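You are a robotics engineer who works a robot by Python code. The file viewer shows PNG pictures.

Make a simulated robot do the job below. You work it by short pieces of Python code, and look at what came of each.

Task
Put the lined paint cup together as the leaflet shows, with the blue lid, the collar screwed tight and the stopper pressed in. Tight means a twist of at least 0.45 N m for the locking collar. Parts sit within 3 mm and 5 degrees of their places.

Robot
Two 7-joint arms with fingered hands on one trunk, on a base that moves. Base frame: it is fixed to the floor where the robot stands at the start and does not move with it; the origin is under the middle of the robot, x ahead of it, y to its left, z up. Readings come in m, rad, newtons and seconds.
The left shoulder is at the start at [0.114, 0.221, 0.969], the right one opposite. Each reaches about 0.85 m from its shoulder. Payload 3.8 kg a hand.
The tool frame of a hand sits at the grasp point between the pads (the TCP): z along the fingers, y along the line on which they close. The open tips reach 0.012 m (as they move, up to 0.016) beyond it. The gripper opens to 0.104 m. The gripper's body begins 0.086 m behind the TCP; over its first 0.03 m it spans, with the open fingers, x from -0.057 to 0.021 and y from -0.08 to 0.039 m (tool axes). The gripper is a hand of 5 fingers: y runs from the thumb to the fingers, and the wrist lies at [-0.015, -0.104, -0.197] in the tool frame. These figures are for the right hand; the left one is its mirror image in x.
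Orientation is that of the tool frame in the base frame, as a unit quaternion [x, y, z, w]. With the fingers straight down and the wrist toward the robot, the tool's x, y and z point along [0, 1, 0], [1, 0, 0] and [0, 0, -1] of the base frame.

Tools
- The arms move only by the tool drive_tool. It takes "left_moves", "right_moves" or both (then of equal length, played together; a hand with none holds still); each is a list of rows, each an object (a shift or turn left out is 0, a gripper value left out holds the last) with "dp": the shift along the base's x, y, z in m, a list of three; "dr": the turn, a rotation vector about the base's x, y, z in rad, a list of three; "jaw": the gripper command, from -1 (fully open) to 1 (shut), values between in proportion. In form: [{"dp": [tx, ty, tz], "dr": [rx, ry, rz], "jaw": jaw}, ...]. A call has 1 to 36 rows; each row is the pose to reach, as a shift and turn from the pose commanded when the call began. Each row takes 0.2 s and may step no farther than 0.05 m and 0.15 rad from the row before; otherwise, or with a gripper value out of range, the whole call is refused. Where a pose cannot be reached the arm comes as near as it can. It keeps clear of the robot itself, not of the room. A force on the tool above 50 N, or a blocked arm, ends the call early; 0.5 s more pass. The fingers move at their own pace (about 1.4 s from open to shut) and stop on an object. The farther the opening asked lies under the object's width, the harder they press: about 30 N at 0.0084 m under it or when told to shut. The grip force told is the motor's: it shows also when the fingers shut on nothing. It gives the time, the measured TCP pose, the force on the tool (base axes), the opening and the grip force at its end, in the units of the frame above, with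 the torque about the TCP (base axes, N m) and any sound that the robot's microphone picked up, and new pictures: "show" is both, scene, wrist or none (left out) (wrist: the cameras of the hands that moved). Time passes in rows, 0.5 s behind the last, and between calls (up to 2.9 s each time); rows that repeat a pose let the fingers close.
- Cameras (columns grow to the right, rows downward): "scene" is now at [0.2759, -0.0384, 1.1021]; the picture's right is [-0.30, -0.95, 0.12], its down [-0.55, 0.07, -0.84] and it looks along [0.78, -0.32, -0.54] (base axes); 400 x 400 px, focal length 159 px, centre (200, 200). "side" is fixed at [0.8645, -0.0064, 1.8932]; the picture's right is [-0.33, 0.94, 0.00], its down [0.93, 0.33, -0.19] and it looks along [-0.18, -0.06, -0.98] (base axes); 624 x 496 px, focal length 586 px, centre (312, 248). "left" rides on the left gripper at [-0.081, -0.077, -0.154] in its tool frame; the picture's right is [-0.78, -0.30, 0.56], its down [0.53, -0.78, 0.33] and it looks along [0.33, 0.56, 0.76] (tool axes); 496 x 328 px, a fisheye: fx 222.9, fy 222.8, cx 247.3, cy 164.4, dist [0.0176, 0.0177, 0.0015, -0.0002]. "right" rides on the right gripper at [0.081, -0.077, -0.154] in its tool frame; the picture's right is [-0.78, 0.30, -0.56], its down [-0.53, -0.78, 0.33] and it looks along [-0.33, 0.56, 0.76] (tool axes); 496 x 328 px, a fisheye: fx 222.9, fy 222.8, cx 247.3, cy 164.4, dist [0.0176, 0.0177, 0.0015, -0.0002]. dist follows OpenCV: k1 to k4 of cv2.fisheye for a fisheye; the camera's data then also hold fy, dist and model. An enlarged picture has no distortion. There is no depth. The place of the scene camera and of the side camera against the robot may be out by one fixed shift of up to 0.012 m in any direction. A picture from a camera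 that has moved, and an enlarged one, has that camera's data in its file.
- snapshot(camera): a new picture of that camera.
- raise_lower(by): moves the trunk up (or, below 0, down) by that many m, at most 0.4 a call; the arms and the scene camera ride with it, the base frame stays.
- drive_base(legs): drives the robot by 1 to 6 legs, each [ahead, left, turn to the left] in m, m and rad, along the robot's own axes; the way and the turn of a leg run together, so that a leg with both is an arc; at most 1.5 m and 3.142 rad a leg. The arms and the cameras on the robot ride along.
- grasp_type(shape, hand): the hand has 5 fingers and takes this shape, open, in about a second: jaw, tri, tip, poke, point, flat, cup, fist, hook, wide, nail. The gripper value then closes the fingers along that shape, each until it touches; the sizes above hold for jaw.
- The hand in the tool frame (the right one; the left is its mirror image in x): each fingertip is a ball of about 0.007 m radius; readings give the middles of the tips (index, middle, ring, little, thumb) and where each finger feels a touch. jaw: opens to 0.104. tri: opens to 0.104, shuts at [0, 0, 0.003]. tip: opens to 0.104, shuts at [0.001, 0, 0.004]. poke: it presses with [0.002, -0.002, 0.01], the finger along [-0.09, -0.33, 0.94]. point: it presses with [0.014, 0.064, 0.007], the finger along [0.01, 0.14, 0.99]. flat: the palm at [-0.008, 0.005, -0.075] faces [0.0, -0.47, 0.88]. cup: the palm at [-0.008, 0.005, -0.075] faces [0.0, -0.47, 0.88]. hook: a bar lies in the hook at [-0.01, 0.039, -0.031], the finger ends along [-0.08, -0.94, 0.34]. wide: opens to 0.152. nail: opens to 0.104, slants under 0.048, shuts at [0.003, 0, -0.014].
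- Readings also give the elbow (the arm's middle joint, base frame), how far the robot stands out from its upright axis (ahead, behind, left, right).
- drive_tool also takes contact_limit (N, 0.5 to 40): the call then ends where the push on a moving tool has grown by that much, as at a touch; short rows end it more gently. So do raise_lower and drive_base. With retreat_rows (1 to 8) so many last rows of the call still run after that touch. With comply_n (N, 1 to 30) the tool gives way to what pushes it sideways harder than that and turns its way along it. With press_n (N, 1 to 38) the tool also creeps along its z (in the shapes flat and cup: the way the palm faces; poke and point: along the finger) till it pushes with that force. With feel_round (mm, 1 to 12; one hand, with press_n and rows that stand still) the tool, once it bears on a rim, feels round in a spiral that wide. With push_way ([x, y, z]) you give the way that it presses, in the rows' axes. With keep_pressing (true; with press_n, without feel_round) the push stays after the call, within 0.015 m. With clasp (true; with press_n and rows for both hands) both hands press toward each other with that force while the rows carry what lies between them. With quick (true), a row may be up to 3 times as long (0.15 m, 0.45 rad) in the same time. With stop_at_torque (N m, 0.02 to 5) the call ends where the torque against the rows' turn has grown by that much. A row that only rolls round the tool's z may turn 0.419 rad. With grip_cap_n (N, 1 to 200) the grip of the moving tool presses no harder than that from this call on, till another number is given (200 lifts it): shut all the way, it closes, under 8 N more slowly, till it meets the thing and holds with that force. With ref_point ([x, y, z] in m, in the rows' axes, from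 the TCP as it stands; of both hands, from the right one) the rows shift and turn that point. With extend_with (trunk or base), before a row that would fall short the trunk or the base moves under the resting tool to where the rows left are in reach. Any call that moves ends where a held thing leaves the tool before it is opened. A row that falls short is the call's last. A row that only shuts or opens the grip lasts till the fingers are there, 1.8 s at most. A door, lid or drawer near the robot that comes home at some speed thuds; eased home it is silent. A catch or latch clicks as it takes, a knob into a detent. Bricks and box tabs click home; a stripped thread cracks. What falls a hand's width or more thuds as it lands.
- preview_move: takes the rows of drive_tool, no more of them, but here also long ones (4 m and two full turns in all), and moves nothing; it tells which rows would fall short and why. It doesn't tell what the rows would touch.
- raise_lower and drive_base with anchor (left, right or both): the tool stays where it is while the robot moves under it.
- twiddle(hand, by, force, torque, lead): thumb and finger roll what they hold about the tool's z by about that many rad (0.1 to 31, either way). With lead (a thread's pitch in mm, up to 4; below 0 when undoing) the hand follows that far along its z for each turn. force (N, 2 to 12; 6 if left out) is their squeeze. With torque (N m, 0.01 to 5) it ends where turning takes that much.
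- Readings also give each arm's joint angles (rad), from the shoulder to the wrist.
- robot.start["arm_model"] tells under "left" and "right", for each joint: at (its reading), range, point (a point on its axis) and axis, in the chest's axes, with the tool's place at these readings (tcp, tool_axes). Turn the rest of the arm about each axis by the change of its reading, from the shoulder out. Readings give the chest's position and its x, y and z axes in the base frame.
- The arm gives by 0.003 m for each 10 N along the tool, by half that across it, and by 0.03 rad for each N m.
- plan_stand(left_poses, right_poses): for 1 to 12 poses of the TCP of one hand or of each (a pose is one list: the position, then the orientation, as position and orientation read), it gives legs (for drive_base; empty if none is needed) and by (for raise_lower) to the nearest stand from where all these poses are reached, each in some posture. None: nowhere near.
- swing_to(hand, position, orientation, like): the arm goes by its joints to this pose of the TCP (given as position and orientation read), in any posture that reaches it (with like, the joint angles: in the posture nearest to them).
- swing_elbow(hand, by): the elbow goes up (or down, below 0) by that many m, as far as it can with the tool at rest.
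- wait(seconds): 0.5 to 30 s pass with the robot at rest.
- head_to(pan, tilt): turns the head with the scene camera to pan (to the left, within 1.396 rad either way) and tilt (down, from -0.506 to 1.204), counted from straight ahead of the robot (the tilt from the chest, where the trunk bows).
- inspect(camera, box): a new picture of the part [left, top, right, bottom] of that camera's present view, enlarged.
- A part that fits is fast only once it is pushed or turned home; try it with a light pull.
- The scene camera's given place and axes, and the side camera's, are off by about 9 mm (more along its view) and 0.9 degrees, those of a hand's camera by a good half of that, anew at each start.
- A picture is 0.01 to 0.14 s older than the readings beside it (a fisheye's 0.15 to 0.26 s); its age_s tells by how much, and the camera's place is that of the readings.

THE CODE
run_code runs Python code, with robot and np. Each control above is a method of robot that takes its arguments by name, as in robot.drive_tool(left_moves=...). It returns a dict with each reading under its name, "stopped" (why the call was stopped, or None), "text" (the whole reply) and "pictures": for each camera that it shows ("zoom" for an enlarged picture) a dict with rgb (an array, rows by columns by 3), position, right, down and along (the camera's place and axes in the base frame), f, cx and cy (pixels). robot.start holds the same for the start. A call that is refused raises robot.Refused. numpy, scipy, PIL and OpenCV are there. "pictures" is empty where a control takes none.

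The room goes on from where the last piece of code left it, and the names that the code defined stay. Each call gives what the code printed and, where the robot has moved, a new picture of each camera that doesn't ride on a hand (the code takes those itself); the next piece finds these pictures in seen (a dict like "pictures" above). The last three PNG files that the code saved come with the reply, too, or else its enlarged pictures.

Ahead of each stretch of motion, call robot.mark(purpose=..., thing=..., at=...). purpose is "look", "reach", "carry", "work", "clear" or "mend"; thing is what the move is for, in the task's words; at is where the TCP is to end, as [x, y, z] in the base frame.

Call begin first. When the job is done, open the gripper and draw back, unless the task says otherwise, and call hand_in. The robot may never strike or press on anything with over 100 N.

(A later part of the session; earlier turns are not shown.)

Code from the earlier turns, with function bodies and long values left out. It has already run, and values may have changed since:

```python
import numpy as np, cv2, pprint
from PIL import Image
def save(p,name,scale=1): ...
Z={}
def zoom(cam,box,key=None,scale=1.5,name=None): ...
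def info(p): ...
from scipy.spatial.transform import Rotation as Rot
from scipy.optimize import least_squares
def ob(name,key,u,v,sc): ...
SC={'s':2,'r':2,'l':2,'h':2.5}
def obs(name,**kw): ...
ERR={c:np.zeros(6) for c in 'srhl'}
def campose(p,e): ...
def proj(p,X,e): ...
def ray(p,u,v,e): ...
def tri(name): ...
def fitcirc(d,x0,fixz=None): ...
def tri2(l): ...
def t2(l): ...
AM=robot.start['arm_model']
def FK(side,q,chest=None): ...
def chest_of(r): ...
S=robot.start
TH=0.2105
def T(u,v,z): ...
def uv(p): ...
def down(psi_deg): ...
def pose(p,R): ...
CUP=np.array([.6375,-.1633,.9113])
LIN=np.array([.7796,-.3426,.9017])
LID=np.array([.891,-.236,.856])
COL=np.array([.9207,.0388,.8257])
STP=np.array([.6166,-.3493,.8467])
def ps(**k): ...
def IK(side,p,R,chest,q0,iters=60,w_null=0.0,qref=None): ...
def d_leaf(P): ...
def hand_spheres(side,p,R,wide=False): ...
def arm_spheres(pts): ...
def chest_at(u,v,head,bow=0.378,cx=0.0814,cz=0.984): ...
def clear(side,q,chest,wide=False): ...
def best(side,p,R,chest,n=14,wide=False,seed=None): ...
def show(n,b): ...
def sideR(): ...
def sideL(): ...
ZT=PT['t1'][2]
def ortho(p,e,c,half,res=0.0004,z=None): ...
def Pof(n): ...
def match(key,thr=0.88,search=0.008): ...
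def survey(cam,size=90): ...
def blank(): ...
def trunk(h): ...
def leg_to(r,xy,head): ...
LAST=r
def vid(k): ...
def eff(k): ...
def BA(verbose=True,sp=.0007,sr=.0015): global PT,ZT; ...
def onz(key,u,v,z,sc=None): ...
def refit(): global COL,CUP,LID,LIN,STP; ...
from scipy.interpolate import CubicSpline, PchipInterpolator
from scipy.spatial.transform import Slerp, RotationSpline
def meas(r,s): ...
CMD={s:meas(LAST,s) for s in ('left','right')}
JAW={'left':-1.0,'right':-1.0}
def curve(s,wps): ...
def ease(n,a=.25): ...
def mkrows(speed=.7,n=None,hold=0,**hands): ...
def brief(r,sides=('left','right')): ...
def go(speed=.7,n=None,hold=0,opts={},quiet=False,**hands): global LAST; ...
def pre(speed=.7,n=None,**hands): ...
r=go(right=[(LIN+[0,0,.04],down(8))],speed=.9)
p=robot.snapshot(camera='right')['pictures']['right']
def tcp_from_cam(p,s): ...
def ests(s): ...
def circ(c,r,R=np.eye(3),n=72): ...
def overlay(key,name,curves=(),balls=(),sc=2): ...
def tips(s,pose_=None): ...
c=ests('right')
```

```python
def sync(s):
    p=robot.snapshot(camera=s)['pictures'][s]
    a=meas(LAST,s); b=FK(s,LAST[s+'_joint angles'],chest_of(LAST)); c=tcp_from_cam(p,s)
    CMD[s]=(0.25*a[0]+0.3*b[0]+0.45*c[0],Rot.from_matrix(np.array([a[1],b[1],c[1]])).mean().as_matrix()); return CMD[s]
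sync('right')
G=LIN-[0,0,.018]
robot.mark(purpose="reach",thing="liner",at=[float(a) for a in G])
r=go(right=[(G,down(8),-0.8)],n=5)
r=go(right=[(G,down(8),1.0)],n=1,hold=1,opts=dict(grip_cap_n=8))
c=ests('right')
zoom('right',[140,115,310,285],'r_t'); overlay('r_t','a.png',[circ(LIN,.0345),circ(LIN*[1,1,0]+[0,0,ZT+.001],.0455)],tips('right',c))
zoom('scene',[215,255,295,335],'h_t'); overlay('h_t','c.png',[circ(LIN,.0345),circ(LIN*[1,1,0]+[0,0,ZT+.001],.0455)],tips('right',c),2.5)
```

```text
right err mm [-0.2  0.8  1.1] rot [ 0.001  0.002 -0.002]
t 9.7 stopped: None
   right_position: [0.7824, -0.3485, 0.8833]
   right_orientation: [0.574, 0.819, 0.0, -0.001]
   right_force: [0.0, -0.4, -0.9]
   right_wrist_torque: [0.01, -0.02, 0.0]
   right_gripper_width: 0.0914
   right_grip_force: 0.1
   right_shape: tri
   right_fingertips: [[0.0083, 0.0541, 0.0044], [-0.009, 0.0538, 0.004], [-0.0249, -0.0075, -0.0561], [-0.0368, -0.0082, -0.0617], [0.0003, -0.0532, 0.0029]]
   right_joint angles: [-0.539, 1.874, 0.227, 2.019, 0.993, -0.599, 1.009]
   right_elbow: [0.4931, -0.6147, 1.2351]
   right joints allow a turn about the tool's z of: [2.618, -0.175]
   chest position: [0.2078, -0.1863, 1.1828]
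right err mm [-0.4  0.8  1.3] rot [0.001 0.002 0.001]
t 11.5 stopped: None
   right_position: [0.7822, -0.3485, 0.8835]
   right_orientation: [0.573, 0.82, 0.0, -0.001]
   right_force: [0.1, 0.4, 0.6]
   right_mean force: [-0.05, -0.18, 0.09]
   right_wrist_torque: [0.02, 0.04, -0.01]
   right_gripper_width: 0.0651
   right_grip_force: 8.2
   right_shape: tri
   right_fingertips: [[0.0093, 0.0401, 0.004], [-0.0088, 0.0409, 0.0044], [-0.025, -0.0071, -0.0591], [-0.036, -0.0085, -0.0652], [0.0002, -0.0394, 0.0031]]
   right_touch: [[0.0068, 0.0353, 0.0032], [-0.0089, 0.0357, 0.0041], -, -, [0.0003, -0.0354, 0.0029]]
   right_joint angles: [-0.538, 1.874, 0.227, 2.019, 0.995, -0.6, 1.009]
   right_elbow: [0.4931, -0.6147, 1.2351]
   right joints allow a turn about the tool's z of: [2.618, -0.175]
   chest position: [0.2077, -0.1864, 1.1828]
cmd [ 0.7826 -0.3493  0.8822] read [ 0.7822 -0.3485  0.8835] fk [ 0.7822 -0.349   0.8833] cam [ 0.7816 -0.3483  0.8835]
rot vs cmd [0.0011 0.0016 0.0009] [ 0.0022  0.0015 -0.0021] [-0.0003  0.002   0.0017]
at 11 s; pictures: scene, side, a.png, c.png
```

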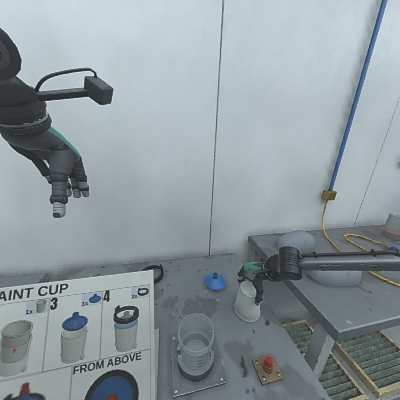

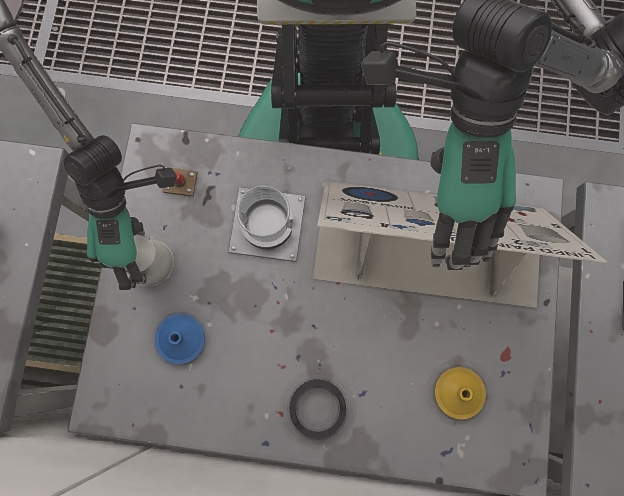

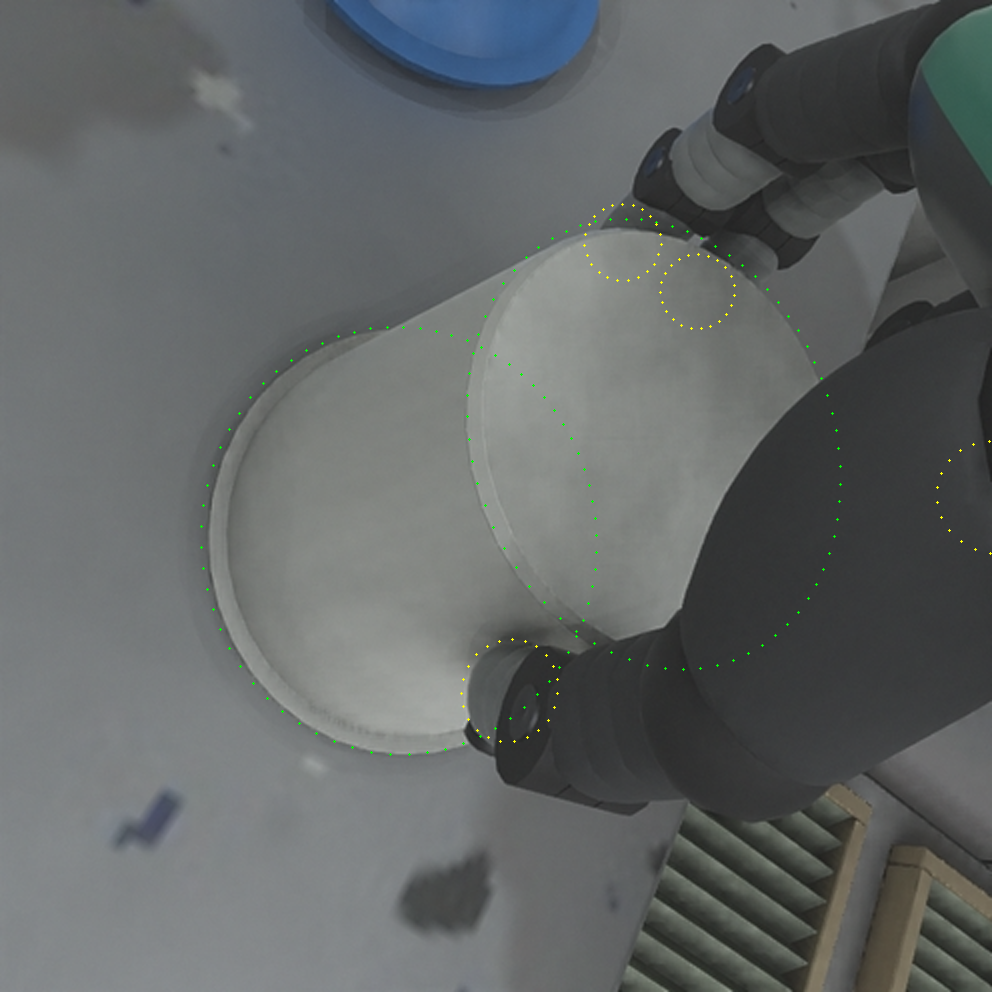

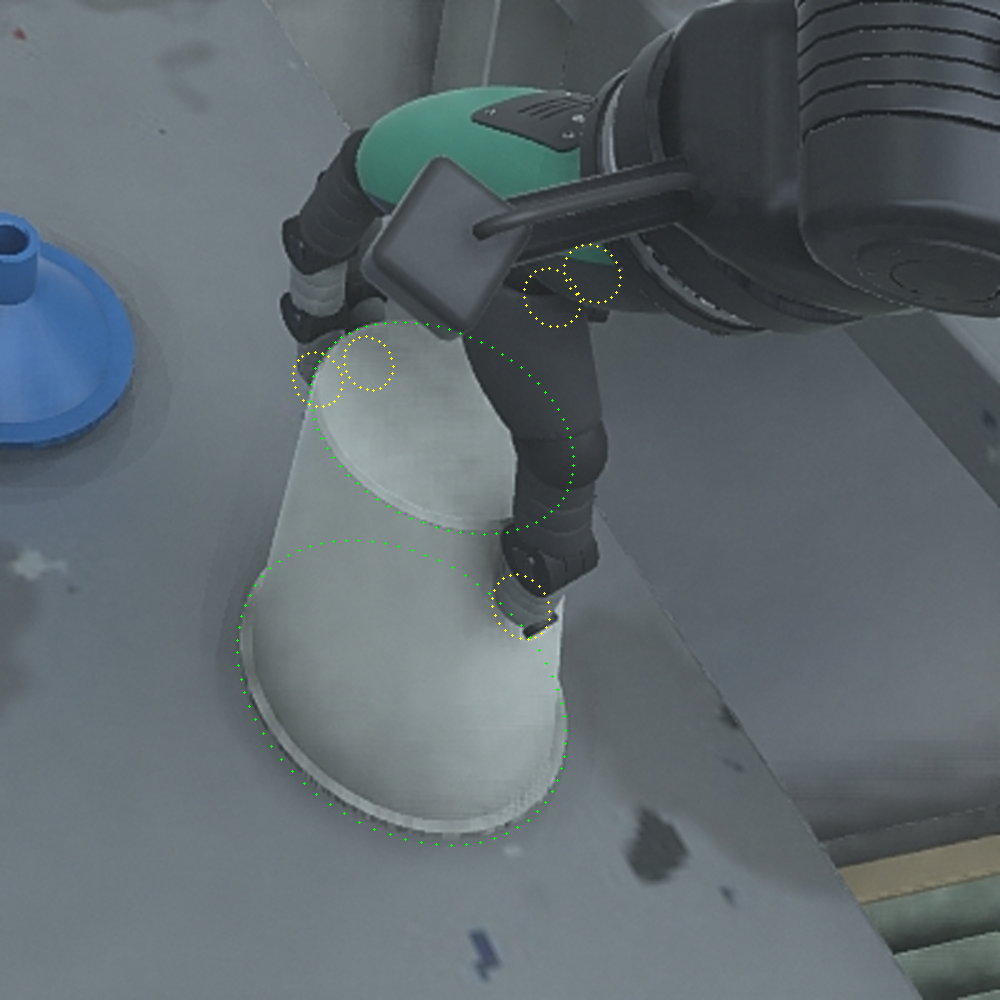

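```python
sync('left')
def rollF(R,deg,psi):
    a=np.radians(psi)+TH; return Rot.from_rotvec(np.array([np.cos(a),np.sin(a),0])*np.radians(deg)).as_matrix()@R
FL=0.0785
def plan_ho(H,tilt,psi):
    RR=rollF(down(psi),tilt,psi); RL=rollF(down(psi),tilt-180,psi); a=RR[:,2]
    return H-a*FL,RR,H,RL,a
for H,tilt,psi in [(T(.60,-.29,1.17),100,0),(T(.62,-.30,1.15),110,0),(T(.62,-.30,1.15),110,-10)]:
    pR,RR,pL,RL,a=plan_ho(H,tilt,psi); print(uv(H),tilt,psi)
    g=CMD['right'][0]
    pre(right=[(g+[0,0,.06],down(8)),(pR,RR)],left=[(pL+a*.045,RL)])
    pre(left=[(pL+a*.045,RL),(pL,RL),(CUP+[0,0,.13],down(-20)),(CUP+[0,0,.0],down(-20))])
blank()
```

```text
[ 0.6  -0.29  1.17] 100 0
24 rows: every row is in reach
left fingertips at the last pose, as now bent (base frame): [[0.695, -0.106, 1.183], [0.696, -0.104, 1.167], [0.696, -0.097, 1.151], [0.688, -0.077, 1.139], [0.581, -0.129, 1.178]]
right fingertips at the last pose, as now bent (base frame): [[0.702, -0.223, 1.166], [0.702, -0.219, 1.149], [0.668, -0.287, 1.122], [0.667, -0.292, 1.11], [0.623, -0.239, 1.157]]
right {'leaf': 0.169, 'wall': 0.242, 'head': 0.287} marg 0.0 err 0.0001 q [ 2.47  2.06 -2.46  2.35  2.86 -0.34  0.08] elb [ 0.2059 -0.7129  1.0779]
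left {'leaf': 0.064, 'wall': 0.296, 'head': 0.175} marg 0.0 err 0.0002 q [ 0.71  0.39 -0.51  2.23  0.96 -0.97  1.46] elb [0.3333 0.1213 0.9666]
Traceback (most recent call last):
  File "code25", line 12, in <module>
    pre(left=[(pL+a*.045,RL),(pL,RL),(CUP+[0,0,.13],down(-20)),(CUP+[0,0,.0],down(-20))])
    ~~~^^^^^^^^^^^^^^^^^^^^^^^^^^^^^^^^^^^^^^^^^^^^^^^^^^^^^^^^^^^^^^^^^^^^^^^^^^^^^^^^^^
  File "code21", line 55, in pre
    rows,PO=mkrows(speed,n,0,**hands); print(len(list(rows.values())[0]),'rows:',robot.preview_move(**rows)['text'])
                                                                                 ~~~~~~~~~~~~~~~~~~^^^^^^^^
Refused: the rows must be a list of 1 to 36 entries
at 11 s; pictures: scene, side
```

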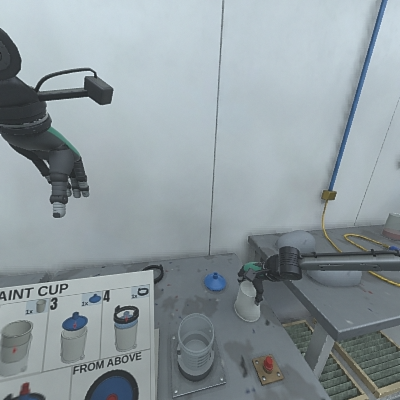

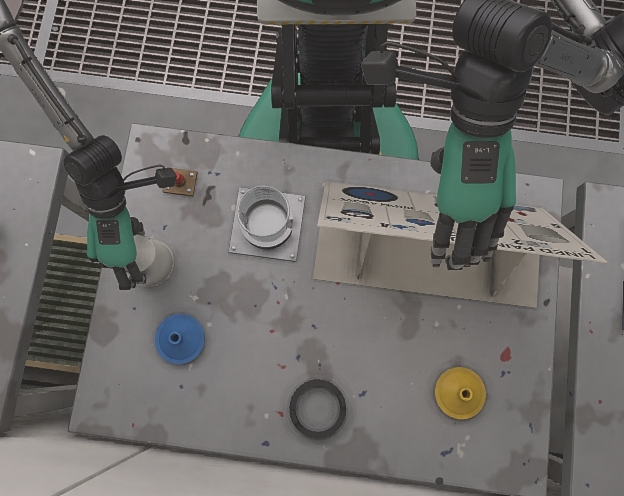

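```python
def sim(s,q,wps,ch,start=None,step=1.0):
    old=CMD[s]
    if start is not None: CMD[s]=start
    fp,fr,fj,L=curve(s,wps); CMD[s]=old
    x=np.linspace(0,1,int(L/step)+2)[1:]; rng=np.array(AM[s]['range']); trav=0;mm=9;em=0;lf=9;hd=9
    for p,R in zip(fp(x),fr(x).as_matrix()):
        q2,e=IK(s,p,R,ch,q,iters=15); trav+=np.linalg.norm(q2-q); q=q2; mm=min(mm,np.minimum(q-rng[:,0],rng[:,1]-q).min()); em=max(em,e)
        c=clear(s,q,ch); lf=min(lf,c['leaf']); hd=min(hd,c['head'])
    return q,dict(trav=round(trav,2),marg=round(mm,2),err=round(em,4),leaf=round(lf,3),head=round(hd,3),elb=np.round(c['elb'],2))
def rz(R,deg): return R@Rot.from_euler('z',deg,degrees=True).as_matrix()
ch=chest_of(LAST); qR=np.array(LAST['right_joint angles']); qL=np.array(LAST['left_joint angles']); g=CMD['right'][0]
import itertools,time
t0=time.time(); res=[]
for H,tilt,psi,rho in itertools.product([(.62,-.30,1.18),(.68,-.28,1.2)],[75,90],[0,-25],[-40,0,40]):
    pR,RR,pL,RL,a=plan_ho(T(*H),tilt,psi); RR=rz(RR,rho)
    q,o=sim('right',qR,[(g+[0,0,.06],down(8)),(pR,RR)],ch,step=1.5)
    print(H,tilt,psi,rho,np.round(q,2),{k:(float(v) if k!='elb' else v) for k,v in o.items()})
print(time.time()-t0)
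```

```text
(0.62, -0.3, 1.18) 75 0 -40 [ 2.77  1.92 -2.52  2.15  2.84 -0.56 -0.49] {'trav': 5.5, 'marg': 0.0, 'err': 0.0002, 'leaf': 0.213, 'head': 0.286, 'elb': array([ 0.26, -0.72,  1.09])}
(0.62, -0.3, 1.18) 75 0 0 [ 1.09  1.9  -0.87  2.28  2.82 -0.38  0.35] {'trav': 3.09, 'marg': 0.04, 'err': 0.0001, 'leaf': 0.209, 'head': 0.283, 'elb': array([ 0.23, -0.73,  1.24])}
(0.62, -0.3, 1.18) 75 0 40 [ 0.31  1.28  0.36  2.18  1.83 -1.25  1.82] {'trav': 2.62, 'marg': 0.33, 'err': 0.0001, 'leaf': 0.2, 'head': 0.278, 'elb': array([ 0.32, -0.71,  1.11])}
(0.62, -0.3, 1.18) 75 -25 -40 [ 2.2   2.03 -2.02  2.51  2.42 -0.04 -0.11] {'trav': 4.36, 'marg': 0.0, 'err': 0.0246, 'leaf': 0.204, 'head': 0.211, 'elb': array([ 0.19, -0.72,  1.11])}
(0.62, -0.3, 1.18) 75 -25 0 [ 0.74  2.34 -0.53  2.51  2.13  0.09  1.43] {'trav': 3.12, 'marg': 0.0, 'err': 0.0452, 'leaf': 0.222, 'head': 0.207, 'elb': array([ 0.17, -0.67,  1.35])}
(0.62, -0.3, 1.18) 75 -25 40 [ 0.85  2.25 -0.32  2.51  2.04 -0.54  2.29] {'trav': 3.16, 'marg': 0.0, 'err': 0.0082, 'leaf': 0.208, 'head': 0.174, 'elb': array([ 0.17, -0.68,  1.33])}
(0.62, -0.3, 1.18) 90 0 -40 [ 2.76  2.17 -2.57  2.23  2.86 -0.56 -0.54] {'trav': 5.7, 'marg': 0.0, 'err': 0.0315, 'leaf': 0.221, 'head': 0.298, 'elb': array([ 0.22, -0.69,  1.03])}
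(0.62, -0.3, 1.18) 90 0 0 [ 2.07  1.87 -1.96  2.29  2.86 -0.35  0.2 ] {'trav': 4.53, 'marg': 0.0, 'err': 0.0002, 'leaf': 0.196, 'head': 0.295, 'elb': array([ 0.23, -0.73,  1.15])}
(0.62, -0.3, 1.18) 90 0 40 [ 0.04  1.06  0.52  2.22  1.85 -1.13  1.74] {'trav': 2.83, 'marg': 0.29, 'err': 0.0002, 'leaf': 0.181, 'head': 0.29, 'elb': array([ 0.29, -0.7 ,  1.05])}
(0.62, -0.3, 1.18) 90 -25 -40 [ 2.6   2.38 -2.57  2.51  2.86 -0.14 -0.84] {'trav': 5.34, 'marg': 0.0, 'err': 0.0165, 'leaf': 0.194, 'head': 0.233, 'elb': array([ 0.17, -0.66,  1.  ])}
(0.62, -0.3, 1.18) 90 -25 0 [ 1.47  1.96 -1.47  2.51  2.27  0.18  0.84] {'trav': 3.68, 'marg': 0.0, 'err': 0.0528, 'leaf': 0.206, 'head': 0.261, 'elb': array([ 0.2 , -0.73,  1.2 ])}
(0.62, -0.3, 1.18) 90 -25 40 [ 0.84  2.24 -0.62  2.51  2.42 -0.18  1.77] {'trav': 3.26, 'marg': 0.0, 'err': 0.0337, 'leaf': 0.196, 'head': 0.22, 'elb': array([ 0.18, -0.69,  1.32])}
(0.68, -0.28, 1.2) 75 0 -40 [ 2.97  1.7  -2.57  2.03  2.86 -0.54 -0.33] {'trav': 5.85, 'marg': 0.0, 'err': 0.062, 'leaf': 0.223, 'head': 0.287, 'elb': array([ 0.29, -0.72,  1.15])}
(0.68, -0.28, 1.2) 75 0 0 [ 0.62  1.58 -0.28  2.08  2.24 -0.48  0.86] {'trav': 2.53, 'marg': 0.44, 'err': 0.0002, 'leaf': 0.212, 'head': 0.31, 'elb': array([ 0.3 , -0.72,  1.19])}
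(0.68, -0.28, 1.2) 75 0 40 [-0.01  1.9   0.38  1.96  2.35 -0.79  1.53] {'trav': 2.3, 'marg': 0.46, 'err': 0.0001, 'leaf': 0.201, 'head': 0.283, 'elb': array([ 0.31, -0.7 ,  1.28])}
(0.68, -0.28, 1.2) 75 -25 -40 [ 1.18  1.79 -1.04  2.44  2.33  0.28  0.17] {'trav': 3.19, 'marg': 0.07, 'err': 0.0001, 'leaf': 0.177, 'head': 0.209, 'elb': array([ 0.25, -0.73,  1.21])}
(0.68, -0.28, 1.2) 75 -25 0 [ 0.42  2.57 -0.25  2.51  2.55  0.37  1.27] {'trav': 4.02, 'marg': 0.0, 'err': 0.0002, 'leaf': 0.194, 'head': 0.163, 'elb': array([ 0.21, -0.61,  1.42])}
(0.68, -0.28, 1.2) 75 -25 40 [ 0.42  1.89  0.14  2.34  1.67 -0.8   2.54] {'trav': 3.08, 'marg': 0.17, 'err': 0.0002, 'leaf': 0.195, 'head': 0.194, 'elb': array([ 0.27, -0.71,  1.28])}
(0.68, -0.28, 1.2) 90 0 -40 [ 2.82  2.   -2.57  2.19  2.86 -0.43 -0.43] {'trav': 5.81, 'marg': 0.0, 'err': 0.0721, 'leaf': 0.217, 'head': 0.291, 'elb': array([ 0.25, -0.71,  1.07])}
(0.68, -0.28, 1.2) 90 0 0 [ 2.68  1.65 -2.53  2.1   2.86 -0.3   0.26] {'trav': 5.47, 'marg': 0.0, 'err': 0.0002, 'leaf': 0.201, 'head': 0.323, 'elb': array([ 0.29, -0.73,  1.16])}
(0.68, -0.28, 1.2) 90 0 40 [-0.01  1.67  0.29  2.02  2.41 -0.66  1.43] {'trav': 2.46, 'marg': 0.45, 'err': 0.0001, 'leaf': 0.181, 'head': 0.315, 'elb': array([ 0.31, -0.72,  1.21])}
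(0.68, -0.28, 1.2) 90 -25 -40 [ 2.51  1.8  -2.57  2.41  1.84  0.44  0.42] {'trav': 6.09, 'marg': 0.0, 'err': 0.0001, 'leaf': 0.159, 'head': 0.234, 'elb': array([ 0.26, -0.73,  1.12])}
(0.68, -0.28, 1.2) 90 -25 0 [ 0.36  2.15 -0.38  2.51  2.49  0.58  1.03] {'trav': 3.64, 'marg': 0.0, 'err': 0.0101, 'leaf': 0.181, 'head': 0.229, 'elb': array([ 0.26, -0.69,  1.33])}
(0.68, -0.28, 1.2) 90 -25 40 [ 0.44  2.41 -0.27  2.46  2.14  0.08  2.27] {'trav': 3.61, 'marg': 0.05, 'err': 0.0002, 'leaf': 0.176, 'head': 0.189, 'elb': array([ 0.22, -0.64,  1.39])}
1.4344110488891602
at 11 s; pictures: none, as the robot has not moved
```

```python
res=[]
for H,tilt,psi in itertools.product([(.66,-.30,1.18),(.68,-.28,1.2),(.66,-.33,1.15)],[80,90,100],[0,12]):
    pR,RR0,pL,RL0,a=plan_ho(T(*H),tilt,psi); br=None;bl=None
    for rho in (10,25,40):
        RR=rz(RR0,rho)
        q,o=sim('right',qR,[(g+[0,0,.06],down(8)),(pR,RR)],ch,step=1.5)
        q2,o2=sim('right',q,[(pR-a*.05,RR),(LID+[0,0,.1],down(10)),(LID,down(10))],ch,start=(pR,RR),step=1.5)
        sc=o['trav']+o2['trav']-4*min(o['marg'],o2['marg'],.4)+200*(o['err']+o2['err'])
        if br is None or sc<br[0]: br=(sc,rho,o,o2,q,q2)
    for rho in (-40,-20,0,20):
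        RL=rz(RL0,rho)
        q,o=sim('left',qL,[(pL+a*.045,RL),(pL,RL)],ch,step=1.5)
        q2,o2=sim('left',q,[(CUP+[0,0,.14],down(-20)),(CUP,down(-20))],ch,start=(pL,RL),step=1.5)
        sc=o['trav']+o2['trav']-4*min(o['marg'],o2['marg'],.4)+200*(o['err']+o2['err'])-60*min(o['leaf'],o2['leaf'],.045)
        if bl is None or sc<bl[0]: bl=(sc,rho,o,o2,q,q2)
    res.append((br[0]+bl[0],H,tilt,psi,br,bl))
res.sort(key=lambda x:x[0])
f=lambda o:{k:(float(v) if k!='elb' else v.tolist()) for k,v in o.items()}
for x in res[:5]:
    print(round(x[0],2),x[1:4])
    for b in x[4:]: print('   rho',b[1],f(b[2]),np.round(b[4],2),'\n          ',f(b[3]),np.round(b[5],2))
```

```text
5.04 ((0.66, -0.33, 1.15), 100, 0)
   rho 40 {'trav': 2.58, 'marg': 0.46, 'err': 0.0002, 'leaf': 0.199, 'head': 0.32, 'elb': [0.27, -0.7, 1.05]} [-0.12  1.09  0.44  2.03  2.11 -0.91  1.39] 
           {'trav': 3.39, 'marg': 0.62, 'err': 0.0002, 'leaf': 0.163, 'head': 0.361, 'elb': [0.44, -0.61, 1.06]} [ 0.98  0.84 -0.92  1.44  0.84 -1.01  0.49]
   rho -20 {'trav': 1.82, 'marg': 0.08, 'err': 0.0001, 'leaf': 0.056, 'head': 0.198, 'elb': [0.4, 0.06, 1.0]} [ 0.94  0.16 -0.72  1.9   0.82 -1.09  1.79] 
           {'trav': 1.73, 'marg': 0.36, 'err': 0.0002, 'leaf': 0.045, 'head': 0.134, 'elb': [0.43, 0.07, 1.07]} [ 1.28  0.22 -1.44  1.88  0.63 -1.42  1.11]
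5.1 ((0.66, -0.3, 1.18), 90, 12)
   rho 10 {'trav': 2.41, 'marg': 0.46, 'err': 0.0002, 'leaf': 0.196, 'head': 0.322, 'elb': [0.32, -0.7, 1.08]} [ 0.29  1.18  0.07  1.9   2.33 -0.82  0.75] 
           {'trav': 2.75, 'marg': 0.5, 'err': 0.0002, 'leaf': 0.163, 'head': 0.359, 'elb': [0.44, -0.62, 1.07]} [ 1.03  0.87 -1.    1.44  0.87 -0.98  0.52]
   rho -20 {'trav': 2.28, 'marg': 0.07, 'err': 0.0002, 'leaf': 0.054, 'head': 0.185, 'elb': [0.37, 0.07, 0.98]} [ 0.84  0.19 -0.68  2.07  0.56 -1.05  2.08] 
           {'trav': 2.08, 'marg': 0.38, 'err': 0.0002, 'leaf': 0.045, 'head': 0.129, 'elb': [0.44, 0.07, 1.08]} [ 1.3   0.23 -1.46  1.88  0.65 -1.41  1.13]
5.2 ((0.66, -0.3, 1.18), 100, 0)
   rho 40 {'trav': 2.66, 'marg': 0.43, 'err': 0.0002, 'leaf': 0.173, 'head': 0.32, 'elb': [0.29, -0.71, 1.08]} [-0.06  1.21  0.38  2.09  2.13 -0.8   1.49] 
           {'trav': 3.53, 'marg': 0.55, 'err': 0.0002, 'leaf': 0.163, 'head': 0.359, 'elb': [0.44, -0.62, 1.06]} [ 1.    0.85 -0.95  1.44  0.85 -1.    0.5 ]
   rho 0 {'trav': 1.84, 'marg': 0.1, 'err': 0.0002, 'leaf': 0.072, 'head': 0.196, 'elb': [0.38, 0.08, 0.99]} [ 0.87  0.22 -0.63  1.95  0.88 -0.91  1.43] 
           {'trav': 1.73, 'marg': 0.35, 'err': 0.0001, 'leaf': 0.045, 'head': 0.13, 'elb': [0.43, 0.07, 1.06]} [ 1.25  0.22 -1.42  1.88  0.61 -1.44  1.09]
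5.34 ((0.68, -0.28, 1.2), 100, 0)
   rho 40 {'trav': 2.56, 'marg': 0.32, 'err': 0.0001, 'leaf': 0.167, 'head': 0.32, 'elb': [0.31, -0.72, 1.18]} [-0.06  1.56  0.26  2.04  2.54 -0.57  1.27] 
           {'trav': 3.69, 'marg': 0.55, 'err': 0.0002, 'leaf': 0.163, 'head': 0.358, 'elb': [0.44, -0.62, 1.06]} [ 1.02  0.86 -0.98  1.44  0.86 -0.99  0.51]
   rho 0 {'trav': 1.72, 'marg': 0.11, 'err': 0.0001, 'leaf': 0.09, 'head': 0.199, 'elb': [0.39, 0.08, 1.0]} [ 0.93  0.22 -0.58  1.88  0.97 -0.93  1.37] 
           {'trav': 1.69, 'marg': 0.35, 'err': 0.0001, 'leaf': 0.045, 'head': 0.129, 'elb': [0.43, 0.07, 1.06]} [ 1.25  0.22 -1.42  1.88  0.61 -1.44  1.09]
5.93 ((0.66, -0.33, 1.15), 90, 0)
   rho 40 {'trav': 2.53, 'marg': 0.46, 'err': 0.0001, 'leaf': 0.211, 'head': 0.32, 'elb': [0.29, -0.71, 1.07]} [-0.01  1.15  0.44  2.04  1.97 -1.04  1.52] 
           {'trav': 3.36, 'marg': 0.6, 'err': 0.0002, 'leaf': 0.163, 'head': 0.36, 'elb': [0.44, -0.61, 1.05]} [ 0.97  0.84 -0.91  1.44  0.83 -1.01  0.48]
   rho -20 {'trav': 2.04, 'marg': 0.09, 'err': 0.0001, 'leaf': 0.034, 'head': 0.199, 'elb': [0.37, 0.05, 0.97]} [ 0.81  0.14 -0.67  1.91  0.83 -0.94  1.76] 
           {'trav': 1.9, 'marg': 0.36, 'err': 0.0001, 'leaf': 0.045, 'head': 0.134, 'elb': [0.43, 0.07, 1.07]} [ 1.27  0.22 -1.44  1.88  0.63 -1.43  1.11]
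at 11 s; pictures: none, as the robot has not moved
```

```python
HO=T(.66,-.30,1.19); pR,RR,pL,RL,ax=plan_ho(HO,98,8); RR=rz(RR,22)
W=dict(right=[(g+[0,0,.06],down(8)),(pR,RR)],left=[(pL+ax*.05,RL)])
rows,_=mkrows(.8,None,0,**W); t=robot.preview_move(**rows)['text']; print(t.split('\n')[0],len(rows['left_moves']))
pre(speed=.8,**W)
if t.startswith('every row is in reach'):
    robot.mark(purpose="carry",thing="liner",at=[float(a) for a in pR])
    r=robot.grasp_type(shape="tri",hand="left")
    r=go(speed=.8,**W)
    cR=ests('right'); cL=ests('left')
    fl=cR[0]+cR[1][:,2]*FL; bt=cR[0]-cR[1][:,2]*.017
    CV=[circ(fl,.045,cR[1]),circ(bt,.0343,cR[1])]; TP=np.r_[tips('left',cL)[[0,1,4]],tips('right',cR)[[0,1,4]]]
    q=proj(seen['side'],fl,ERR['s'])[0]; zoom('side',[q[0]-110,q[1]-88,q[0]+110,q[1]+88],'s_t'); overlay('s_t','a.png',CV,TP)
    zoom('left',[150,80,390,320],'l_t'); overlay('l_t','b.png',CV,TP)
    zoom('scene',[150,120,310,280],'h_t'); overlay('h_t','c.png',CV,TP,2.5)
```

```text
every row is in reach 21
21 rows: every row is in reach
left fingertips at the last pose, as now bent (base frame): [[0.747, -0.092, 1.203], [0.747, -0.09, 1.186], [0.746, -0.084, 1.17], [0.736, -0.065, 1.157], [0.636, -0.13, 1.197]]
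right fingertips at the last pose, as now bent (base frame): [[0.771, -0.21, 1.173], [0.764, -0.209, 1.156], [0.739, -0.286, 1.151], [0.736, -0.292, 1.14], [0.699, -0.24, 1.195]]
right {'leaf': 0.185, 'wall': 0.242, 'head': 0.322} marg 0.29 err 0.0001 q [ 0.02  1.37  0.2   1.98  2.57 -0.67  0.84] elb [ 0.2998 -0.7195  1.1226]
left {'leaf': 0.084, 'wall': 0.287, 'head': 0.179} marg 0.0 err 0.0002 q [ 0.82  0.32 -0.57  2.11  0.76 -0.94  1.61] elb [0.3613 0.105  0.9817]
right err mm [-1.2  1.  -1.2] rot [ 0.    -0.002 -0.003]
left err mm [0.2 0.8 0.4] rot [-0.001 -0.002 -0.001]
t 17.1 stopped: None
   left_position: [0.6913, -0.1082, 1.1974]
   left_orientation: [0.433, 0.617, -0.376, 0.538]
   left_force: [0.2, 0.1, -0.9]
   left_wrist_torque: [0.01, 0.03, -0.06]
   left_gripper_width: 0.102
   left_grip_force: 0.0
   left_shape: tri
   left_fingertips: [[-0.0091, 0.0581, 0.003], [0.0091, 0.059, 0.0039], [0.0249, -0.0069, -0.0543], [0.0356, -0.0085, -0.0625], [0.0, -0.0602, 0.0025]]
   left_joint angles: [0.963, 0.501, -0.719, 2.108, 0.787, -0.801, 1.791]
   left_elbow: [0.3287, 0.2268, 1.021]
   right_position: [0.7336, -0.2275, 1.1779]
   right_orientation: [-0.472, -0.456, -0.308, 0.689]
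   right_force: [0.5, 0.4, -0.2]
   right_wrist_torque: [0.01, -0.02, 0.02]
   right_gripper_width: 0.0633
   right_grip_force: 7.7
   right_shape: tri
   right_fingertips: [[0.0085, 0.0397, 0.0038], [-0.0088, 0.0409, 0.0044], [-0.0247, -0.0038, -0.066], [-0.0374, -0.0049, -0.071], [0.0002, -0.0394, 0.0031]]
   right_touch: [[0.0068, 0.0341, 0.0037], [-0.0082, 0.0362, 0.004], -, -, [-0.0002, -0.0346, 0.0026]]
   right_joint angles: [0.063, 1.288, 0.202, 1.983, 2.443, -0.71, 0.929]
   right_elbow: [0.4433, -0.6362, 1.1007]
   left joints allow a turn about the tool's z of: [6.283, -1.92]
   right joints allow a turn about the tool's z of: [0.175, -2.793]
   chest position: [0.208, -0.1863, 1.1823]
cmd [ 0.7348 -0.2285  1.1791] read [ 0.7336 -0.2275  1.1779] fk [ 0.734  -0.2285  1.1787] cam [ 0.7344 -0.2285  1.1786]
rot vs cmd [ 0.0002 -0.0017 -0.0026] [-0.0008 -0.0023 -0.0028] [-0.0013 -0.0041 -0.0011]
cmd [ 0.6911 -0.109   1.197 ] read [ 0.6913 -0.1082  1.1974] fk [ 0.6918 -0.1067  1.197 ] cam [ 0.6925 -0.1065  1.1981]
rot vs cmd [-0.0009 -0.0024 -0.0015] [-0.0003 -0.0006  0.0015] [-0.0012 -0.0028  0.0014]
at 17 s; pictures: scene, side, a.png, b.png, c.png
```

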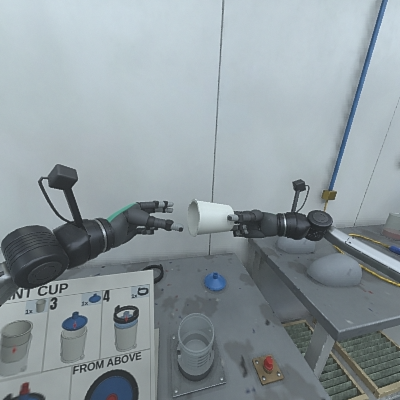

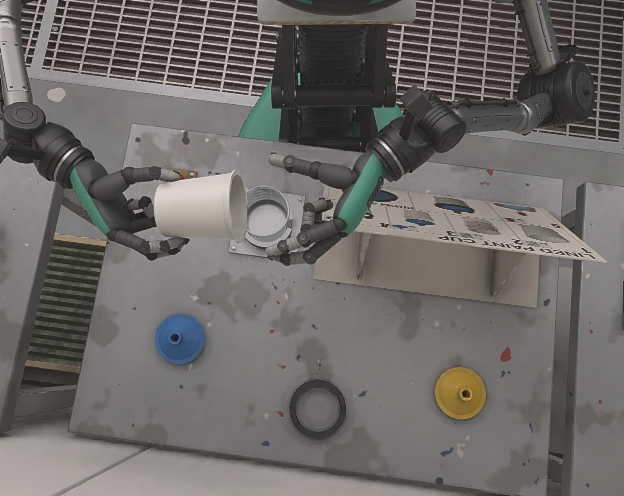

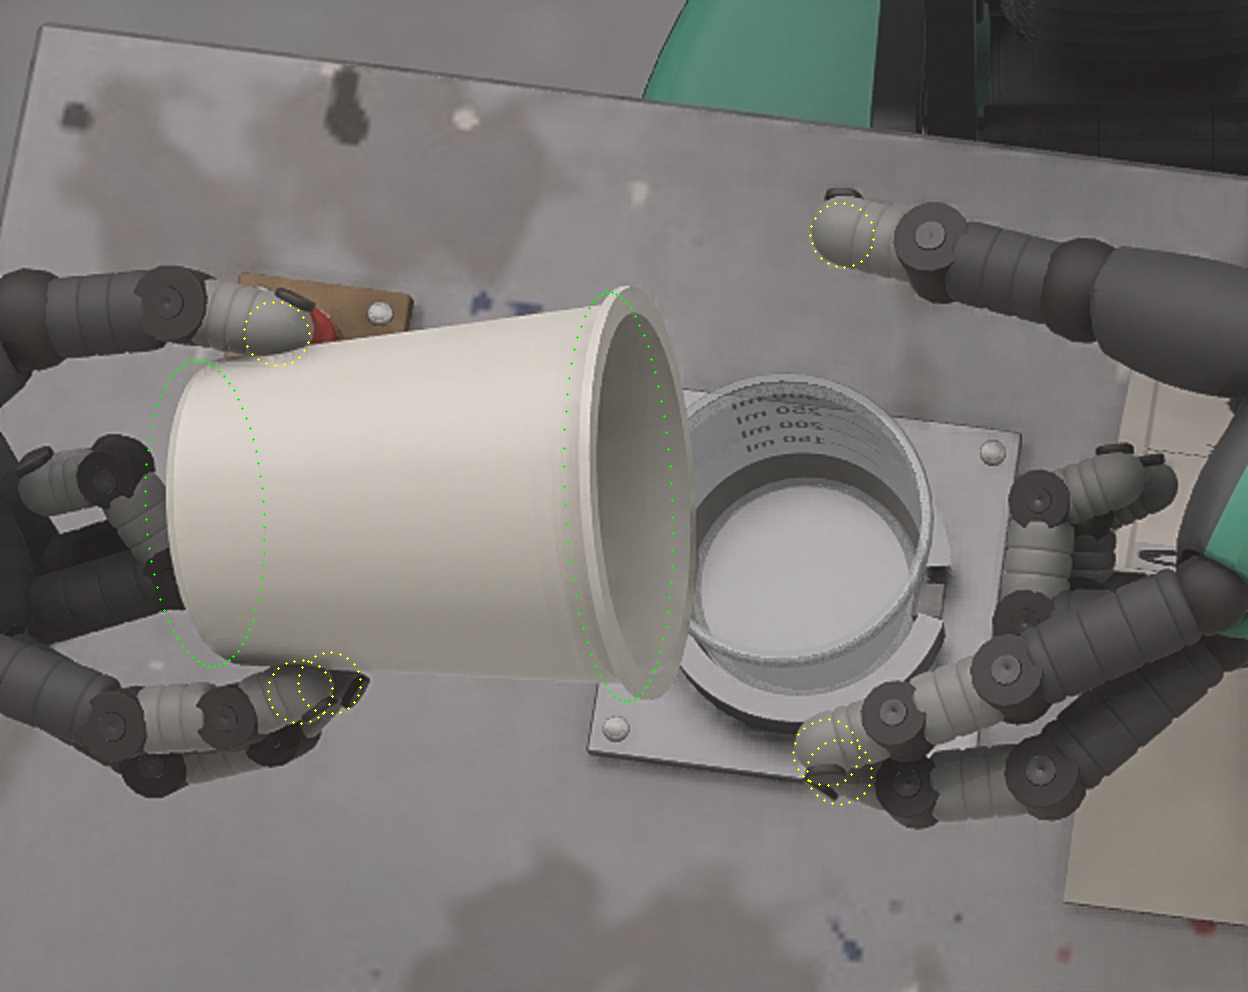

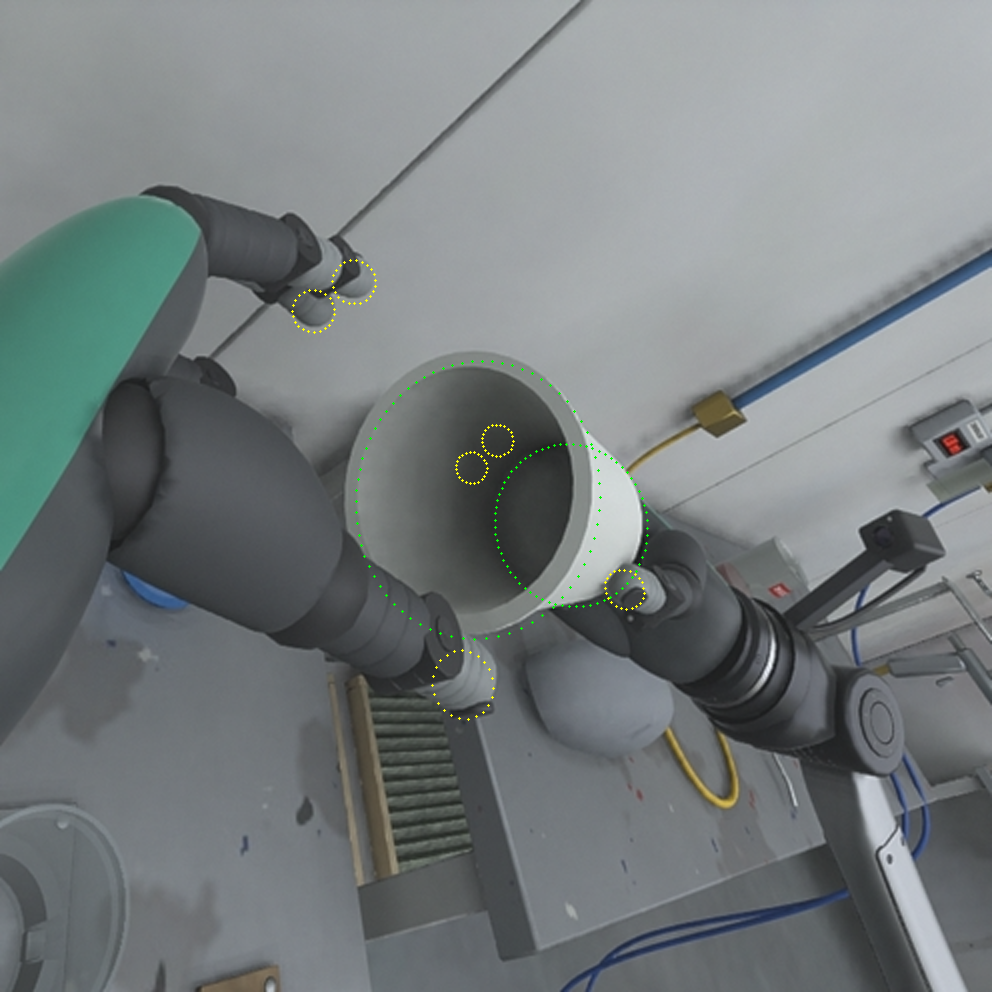

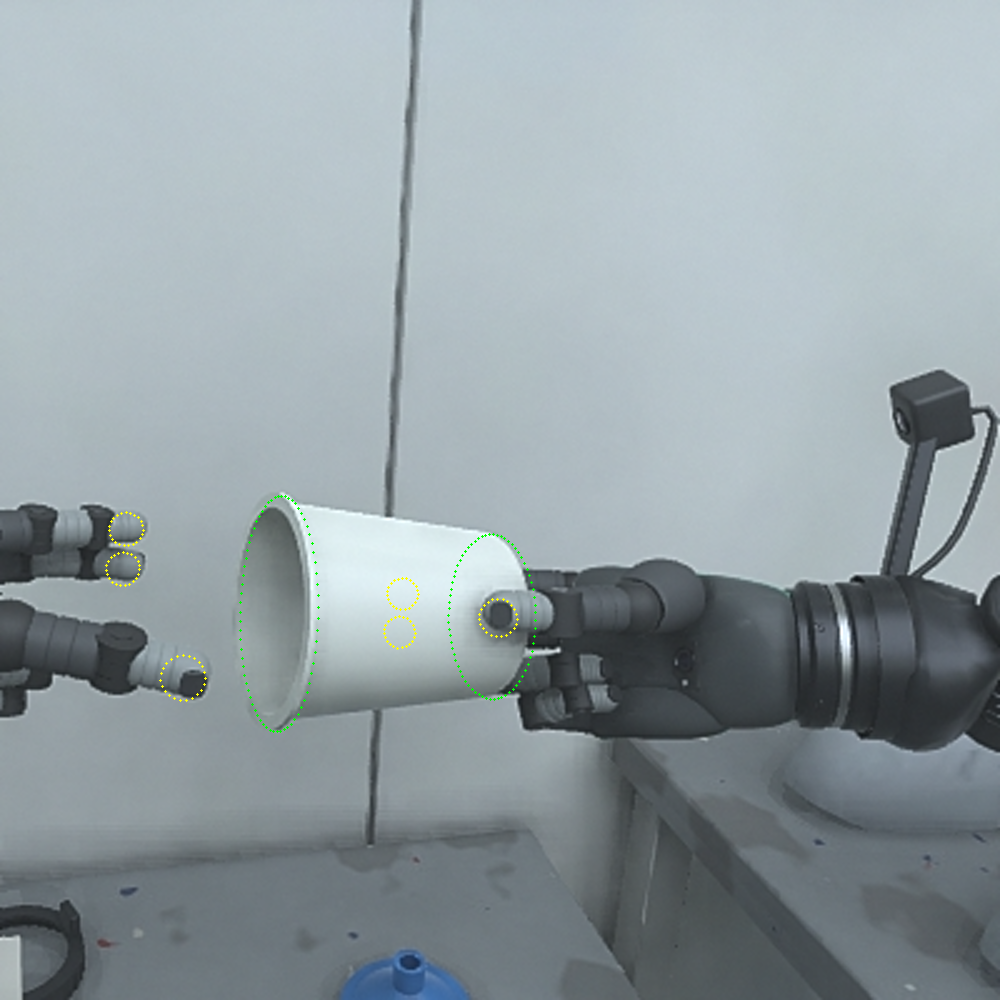

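```python
def fit3d(d,c0,R0,r0,sr=.0003,sa=.1):
    def res(x):
        R=Rot.from_rotvec(R0@np.r_[x[3:5],0]).as_matrix()@R0; out=[]
        for k,pts in d.items():
            C=proj(Z[k],circ(x[:3],x[5],R,721),eff(k)); sc=SC[k[0]]
            dist=np.linalg.norm(campose(Z[k],eff(k))[0]-x[:3]); cm=C.mean(0)
            for u,v in pts:
                q=np.array([u,v])/sc; i=np.argmin(np.linalg.norm(C[:-1]-q,axis=1)); t=C[i+1]-C[i]; t/=np.linalg.norm(t)
                out.append((t[0]*(q-C[i])[1]-t[1]*(q-C[i])[0])/Z[k]['f']*dist/.0005)
        return np.r_[out,(x[5]-r0)/sr,x[3:5]/sa]
    s=least_squares(res,np.r_[c0,0,0,r0],x_scale=[.001]*3+[.01]*2+[.001],diff_step=None)
    x=s.x; R=Rot.from_rotvec(R0@np.r_[x[3:5],0]).as_matrix()@R0
    print('fit',x,'rms(0.5mm)',np.sqrt(np.mean(s.fun**2)).round(2)); return x[:3],R,x[5]
fc,fR,fr_=fit3d({'s_t':[(626,286),(695,520),(648,699),(589,510)],'l_t':[(478,351),(590,480),(345,510),(480,633)],'h_t':[(274,492),(234,620),(272,730),(308,610)]},fl,cR[1],.045)
print('in right tool',(fc-cR[0])@cR[1],fR[:,2]@cR[1]); print('in left tool',(fc-cL[0])@cL[1],fR[:,2]@cL[1])
CV=[circ(fc,.045,fR),circ(fc-fR[:,2]*.0955,.0343,fR)]
q=proj(seen['side'],fl,ERR['s'])[0]; zoom('side',[q[0]-110,q[1]-88,q[0]+110,q[1]+88],'s_t2'); overlay('s_t2','a.png',CV,TP)
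```

```text
fit [ 0.7069 -0.1509  1.1902 -0.0002 -0.0021  0.0451] rms(0.5mm) 2.22
in right tool [0.0005 0.0005 0.0831] [-0.0021  0.0002  1.    ]
in left tool [ 0.0014 -0.0019  0.0473] [ 0.0026  0.0017 -1.    ]
at 17 s; pictures: a.png
```

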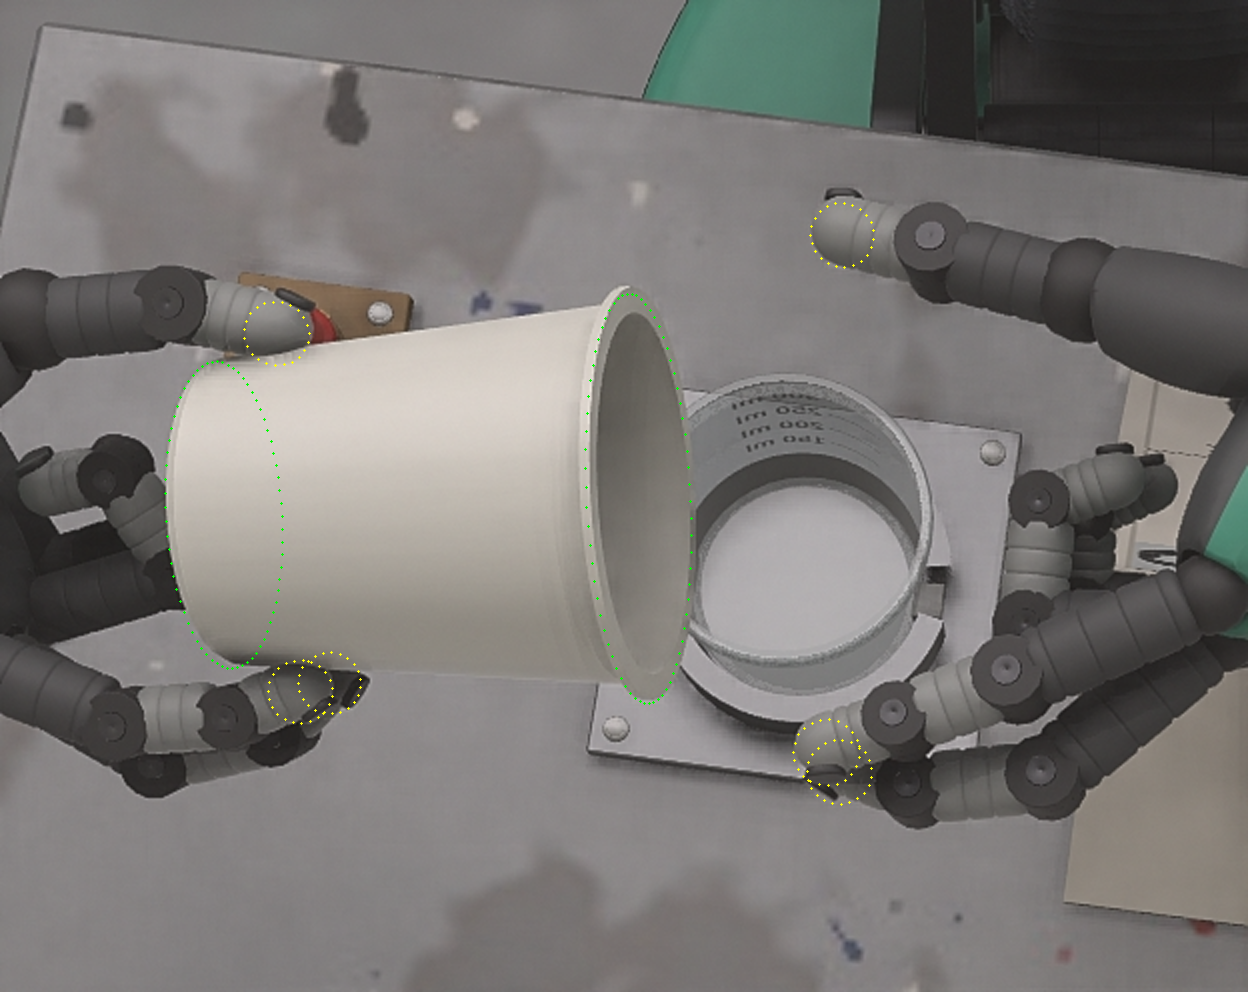

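```python
sync('left'); sync('right')
GL=fc-fR[:,2]*.006
robot.mark(purpose="reach",thing="liner",at=[float(a) for a in GL])
r=go(left=[(GL,RL)],n=5,quiet=True)
r=go(left=[(GL,RL,1.0)],n=1,hold=1,opts=dict(grip_cap_n=8),quiet=True); brief(r)
cR=ests('right'); cL=ests('left'); TP=np.r_[tips('left',cL)[[0,1,4]],tips('right',cR)[[0,1,4]]]
zoom('side',[q[0]-110,q[1]-88,q[0]+110,q[1]+88],'s_t'); overlay('s_t','a.png',CV,TP)
zoom('scene',[150,160,270,280],'h_t'); overlay('h_t','c.png',CV,TP,2.5)
```

```text
left err mm [-2.1 -1.2 -0.6] rot [ 0.002 -0.003 -0.001]
left err mm [-1.9 -1.7 -0.7] rot [ 0.002 -0.003 -0.001]
t 20.2 stopped: None
   left_position: [0.707, -0.1582, 1.1887]
   left_orientation: [0.434, 0.618, -0.375, 0.538]
   left_force: [-0.1, -0.6, -0.3]
   left_mean force: [-0.21, -0.18, 0.21]
   left_wrist_torque: [0.02, 0.0, -0.02]
   left_gripper_width: 0.0842
   left_grip_force: 8.4
   left_shape: tri
   left_fingertips: [[-0.0083, 0.0494, 0.0034], [0.009, 0.0474, 0.0039], [0.025, -0.0067, -0.0585], [0.0363, -0.0073, -0.0638], [0.0003, -0.0498, 0.0034]]
   left_touch: [[-0.0086, 0.0452, -0.0055], [0.0084, 0.0427, 0.0016], -, -, [-0.0003, -0.0439, -0.0049]]
   left_joint angles: [0.974, 0.337, -0.794, 2.039, 0.621, -0.833, 1.84]
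   left_elbow: [0.3575, 0.1839, 1.0117]
   right_position: [0.7337, -0.2275, 1.1777]
   right_orientation: [-0.474, -0.457, -0.307, 0.688]
   right_force: [1.2, -0.1, 0.1]
   right_mean force: [0.12, 0.27, -0.23]
   right_wrist_torque: [-0.01, -0.02, -0.03]
   right_gripper_width: 0.0629
   right_grip_force: 8.1
   right_shape: tri
   right_fingertips: [[0.0085, 0.0397, 0.0038], [-0.0088, 0.0409, 0.0044], [-0.0247, -0.0038, -0.066], [-0.0374, -0.0049, -0.071], [0.0002, -0.0394, 0.0031]]
   right_touch: [[0.0078, 0.0351, 0.0045], [-0.0081, 0.0357, 0.0038], -, -, [-0.0006, -0.0349, 0.0032]]
   right_joint angles: [0.063, 1.29, 0.201, 1.983, 2.442, -0.71, 0.929]
   right_elbow: [0.4433, -0.6362, 1.1007]
   left joints allow a turn about the tool's z of: [6.283, -2.094]
   chest position: [0.2079, -0.1864, 1.1823]
cmd [ 0.7341 -0.2282  1.1785] read [ 0.7337 -0.2275  1.1777] fk [ 0.734  -0.2285  1.1782] cam [ 0.7345 -0.2284  1.1785]
rot vs cmd [-0.0044  0.0009 -0.0005] [-0.0031 -0.0001 -0.0006] [-0.0015 -0.0015  0.0004]
cmd [ 0.7089 -0.1565  1.1894] read [ 0.707  -0.1582  1.1887] fk [ 0.7069 -0.1577  1.1895] cam [ 0.7077 -0.1575  1.1889]
rot vs cmd [ 0.0021 -0.0029 -0.0008] [ 0.0007 -0.0028 -0.0013] [-0.0004  0.0002  0.0017]
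at 20 s; pictures: scene, side, a.png, c.png
```

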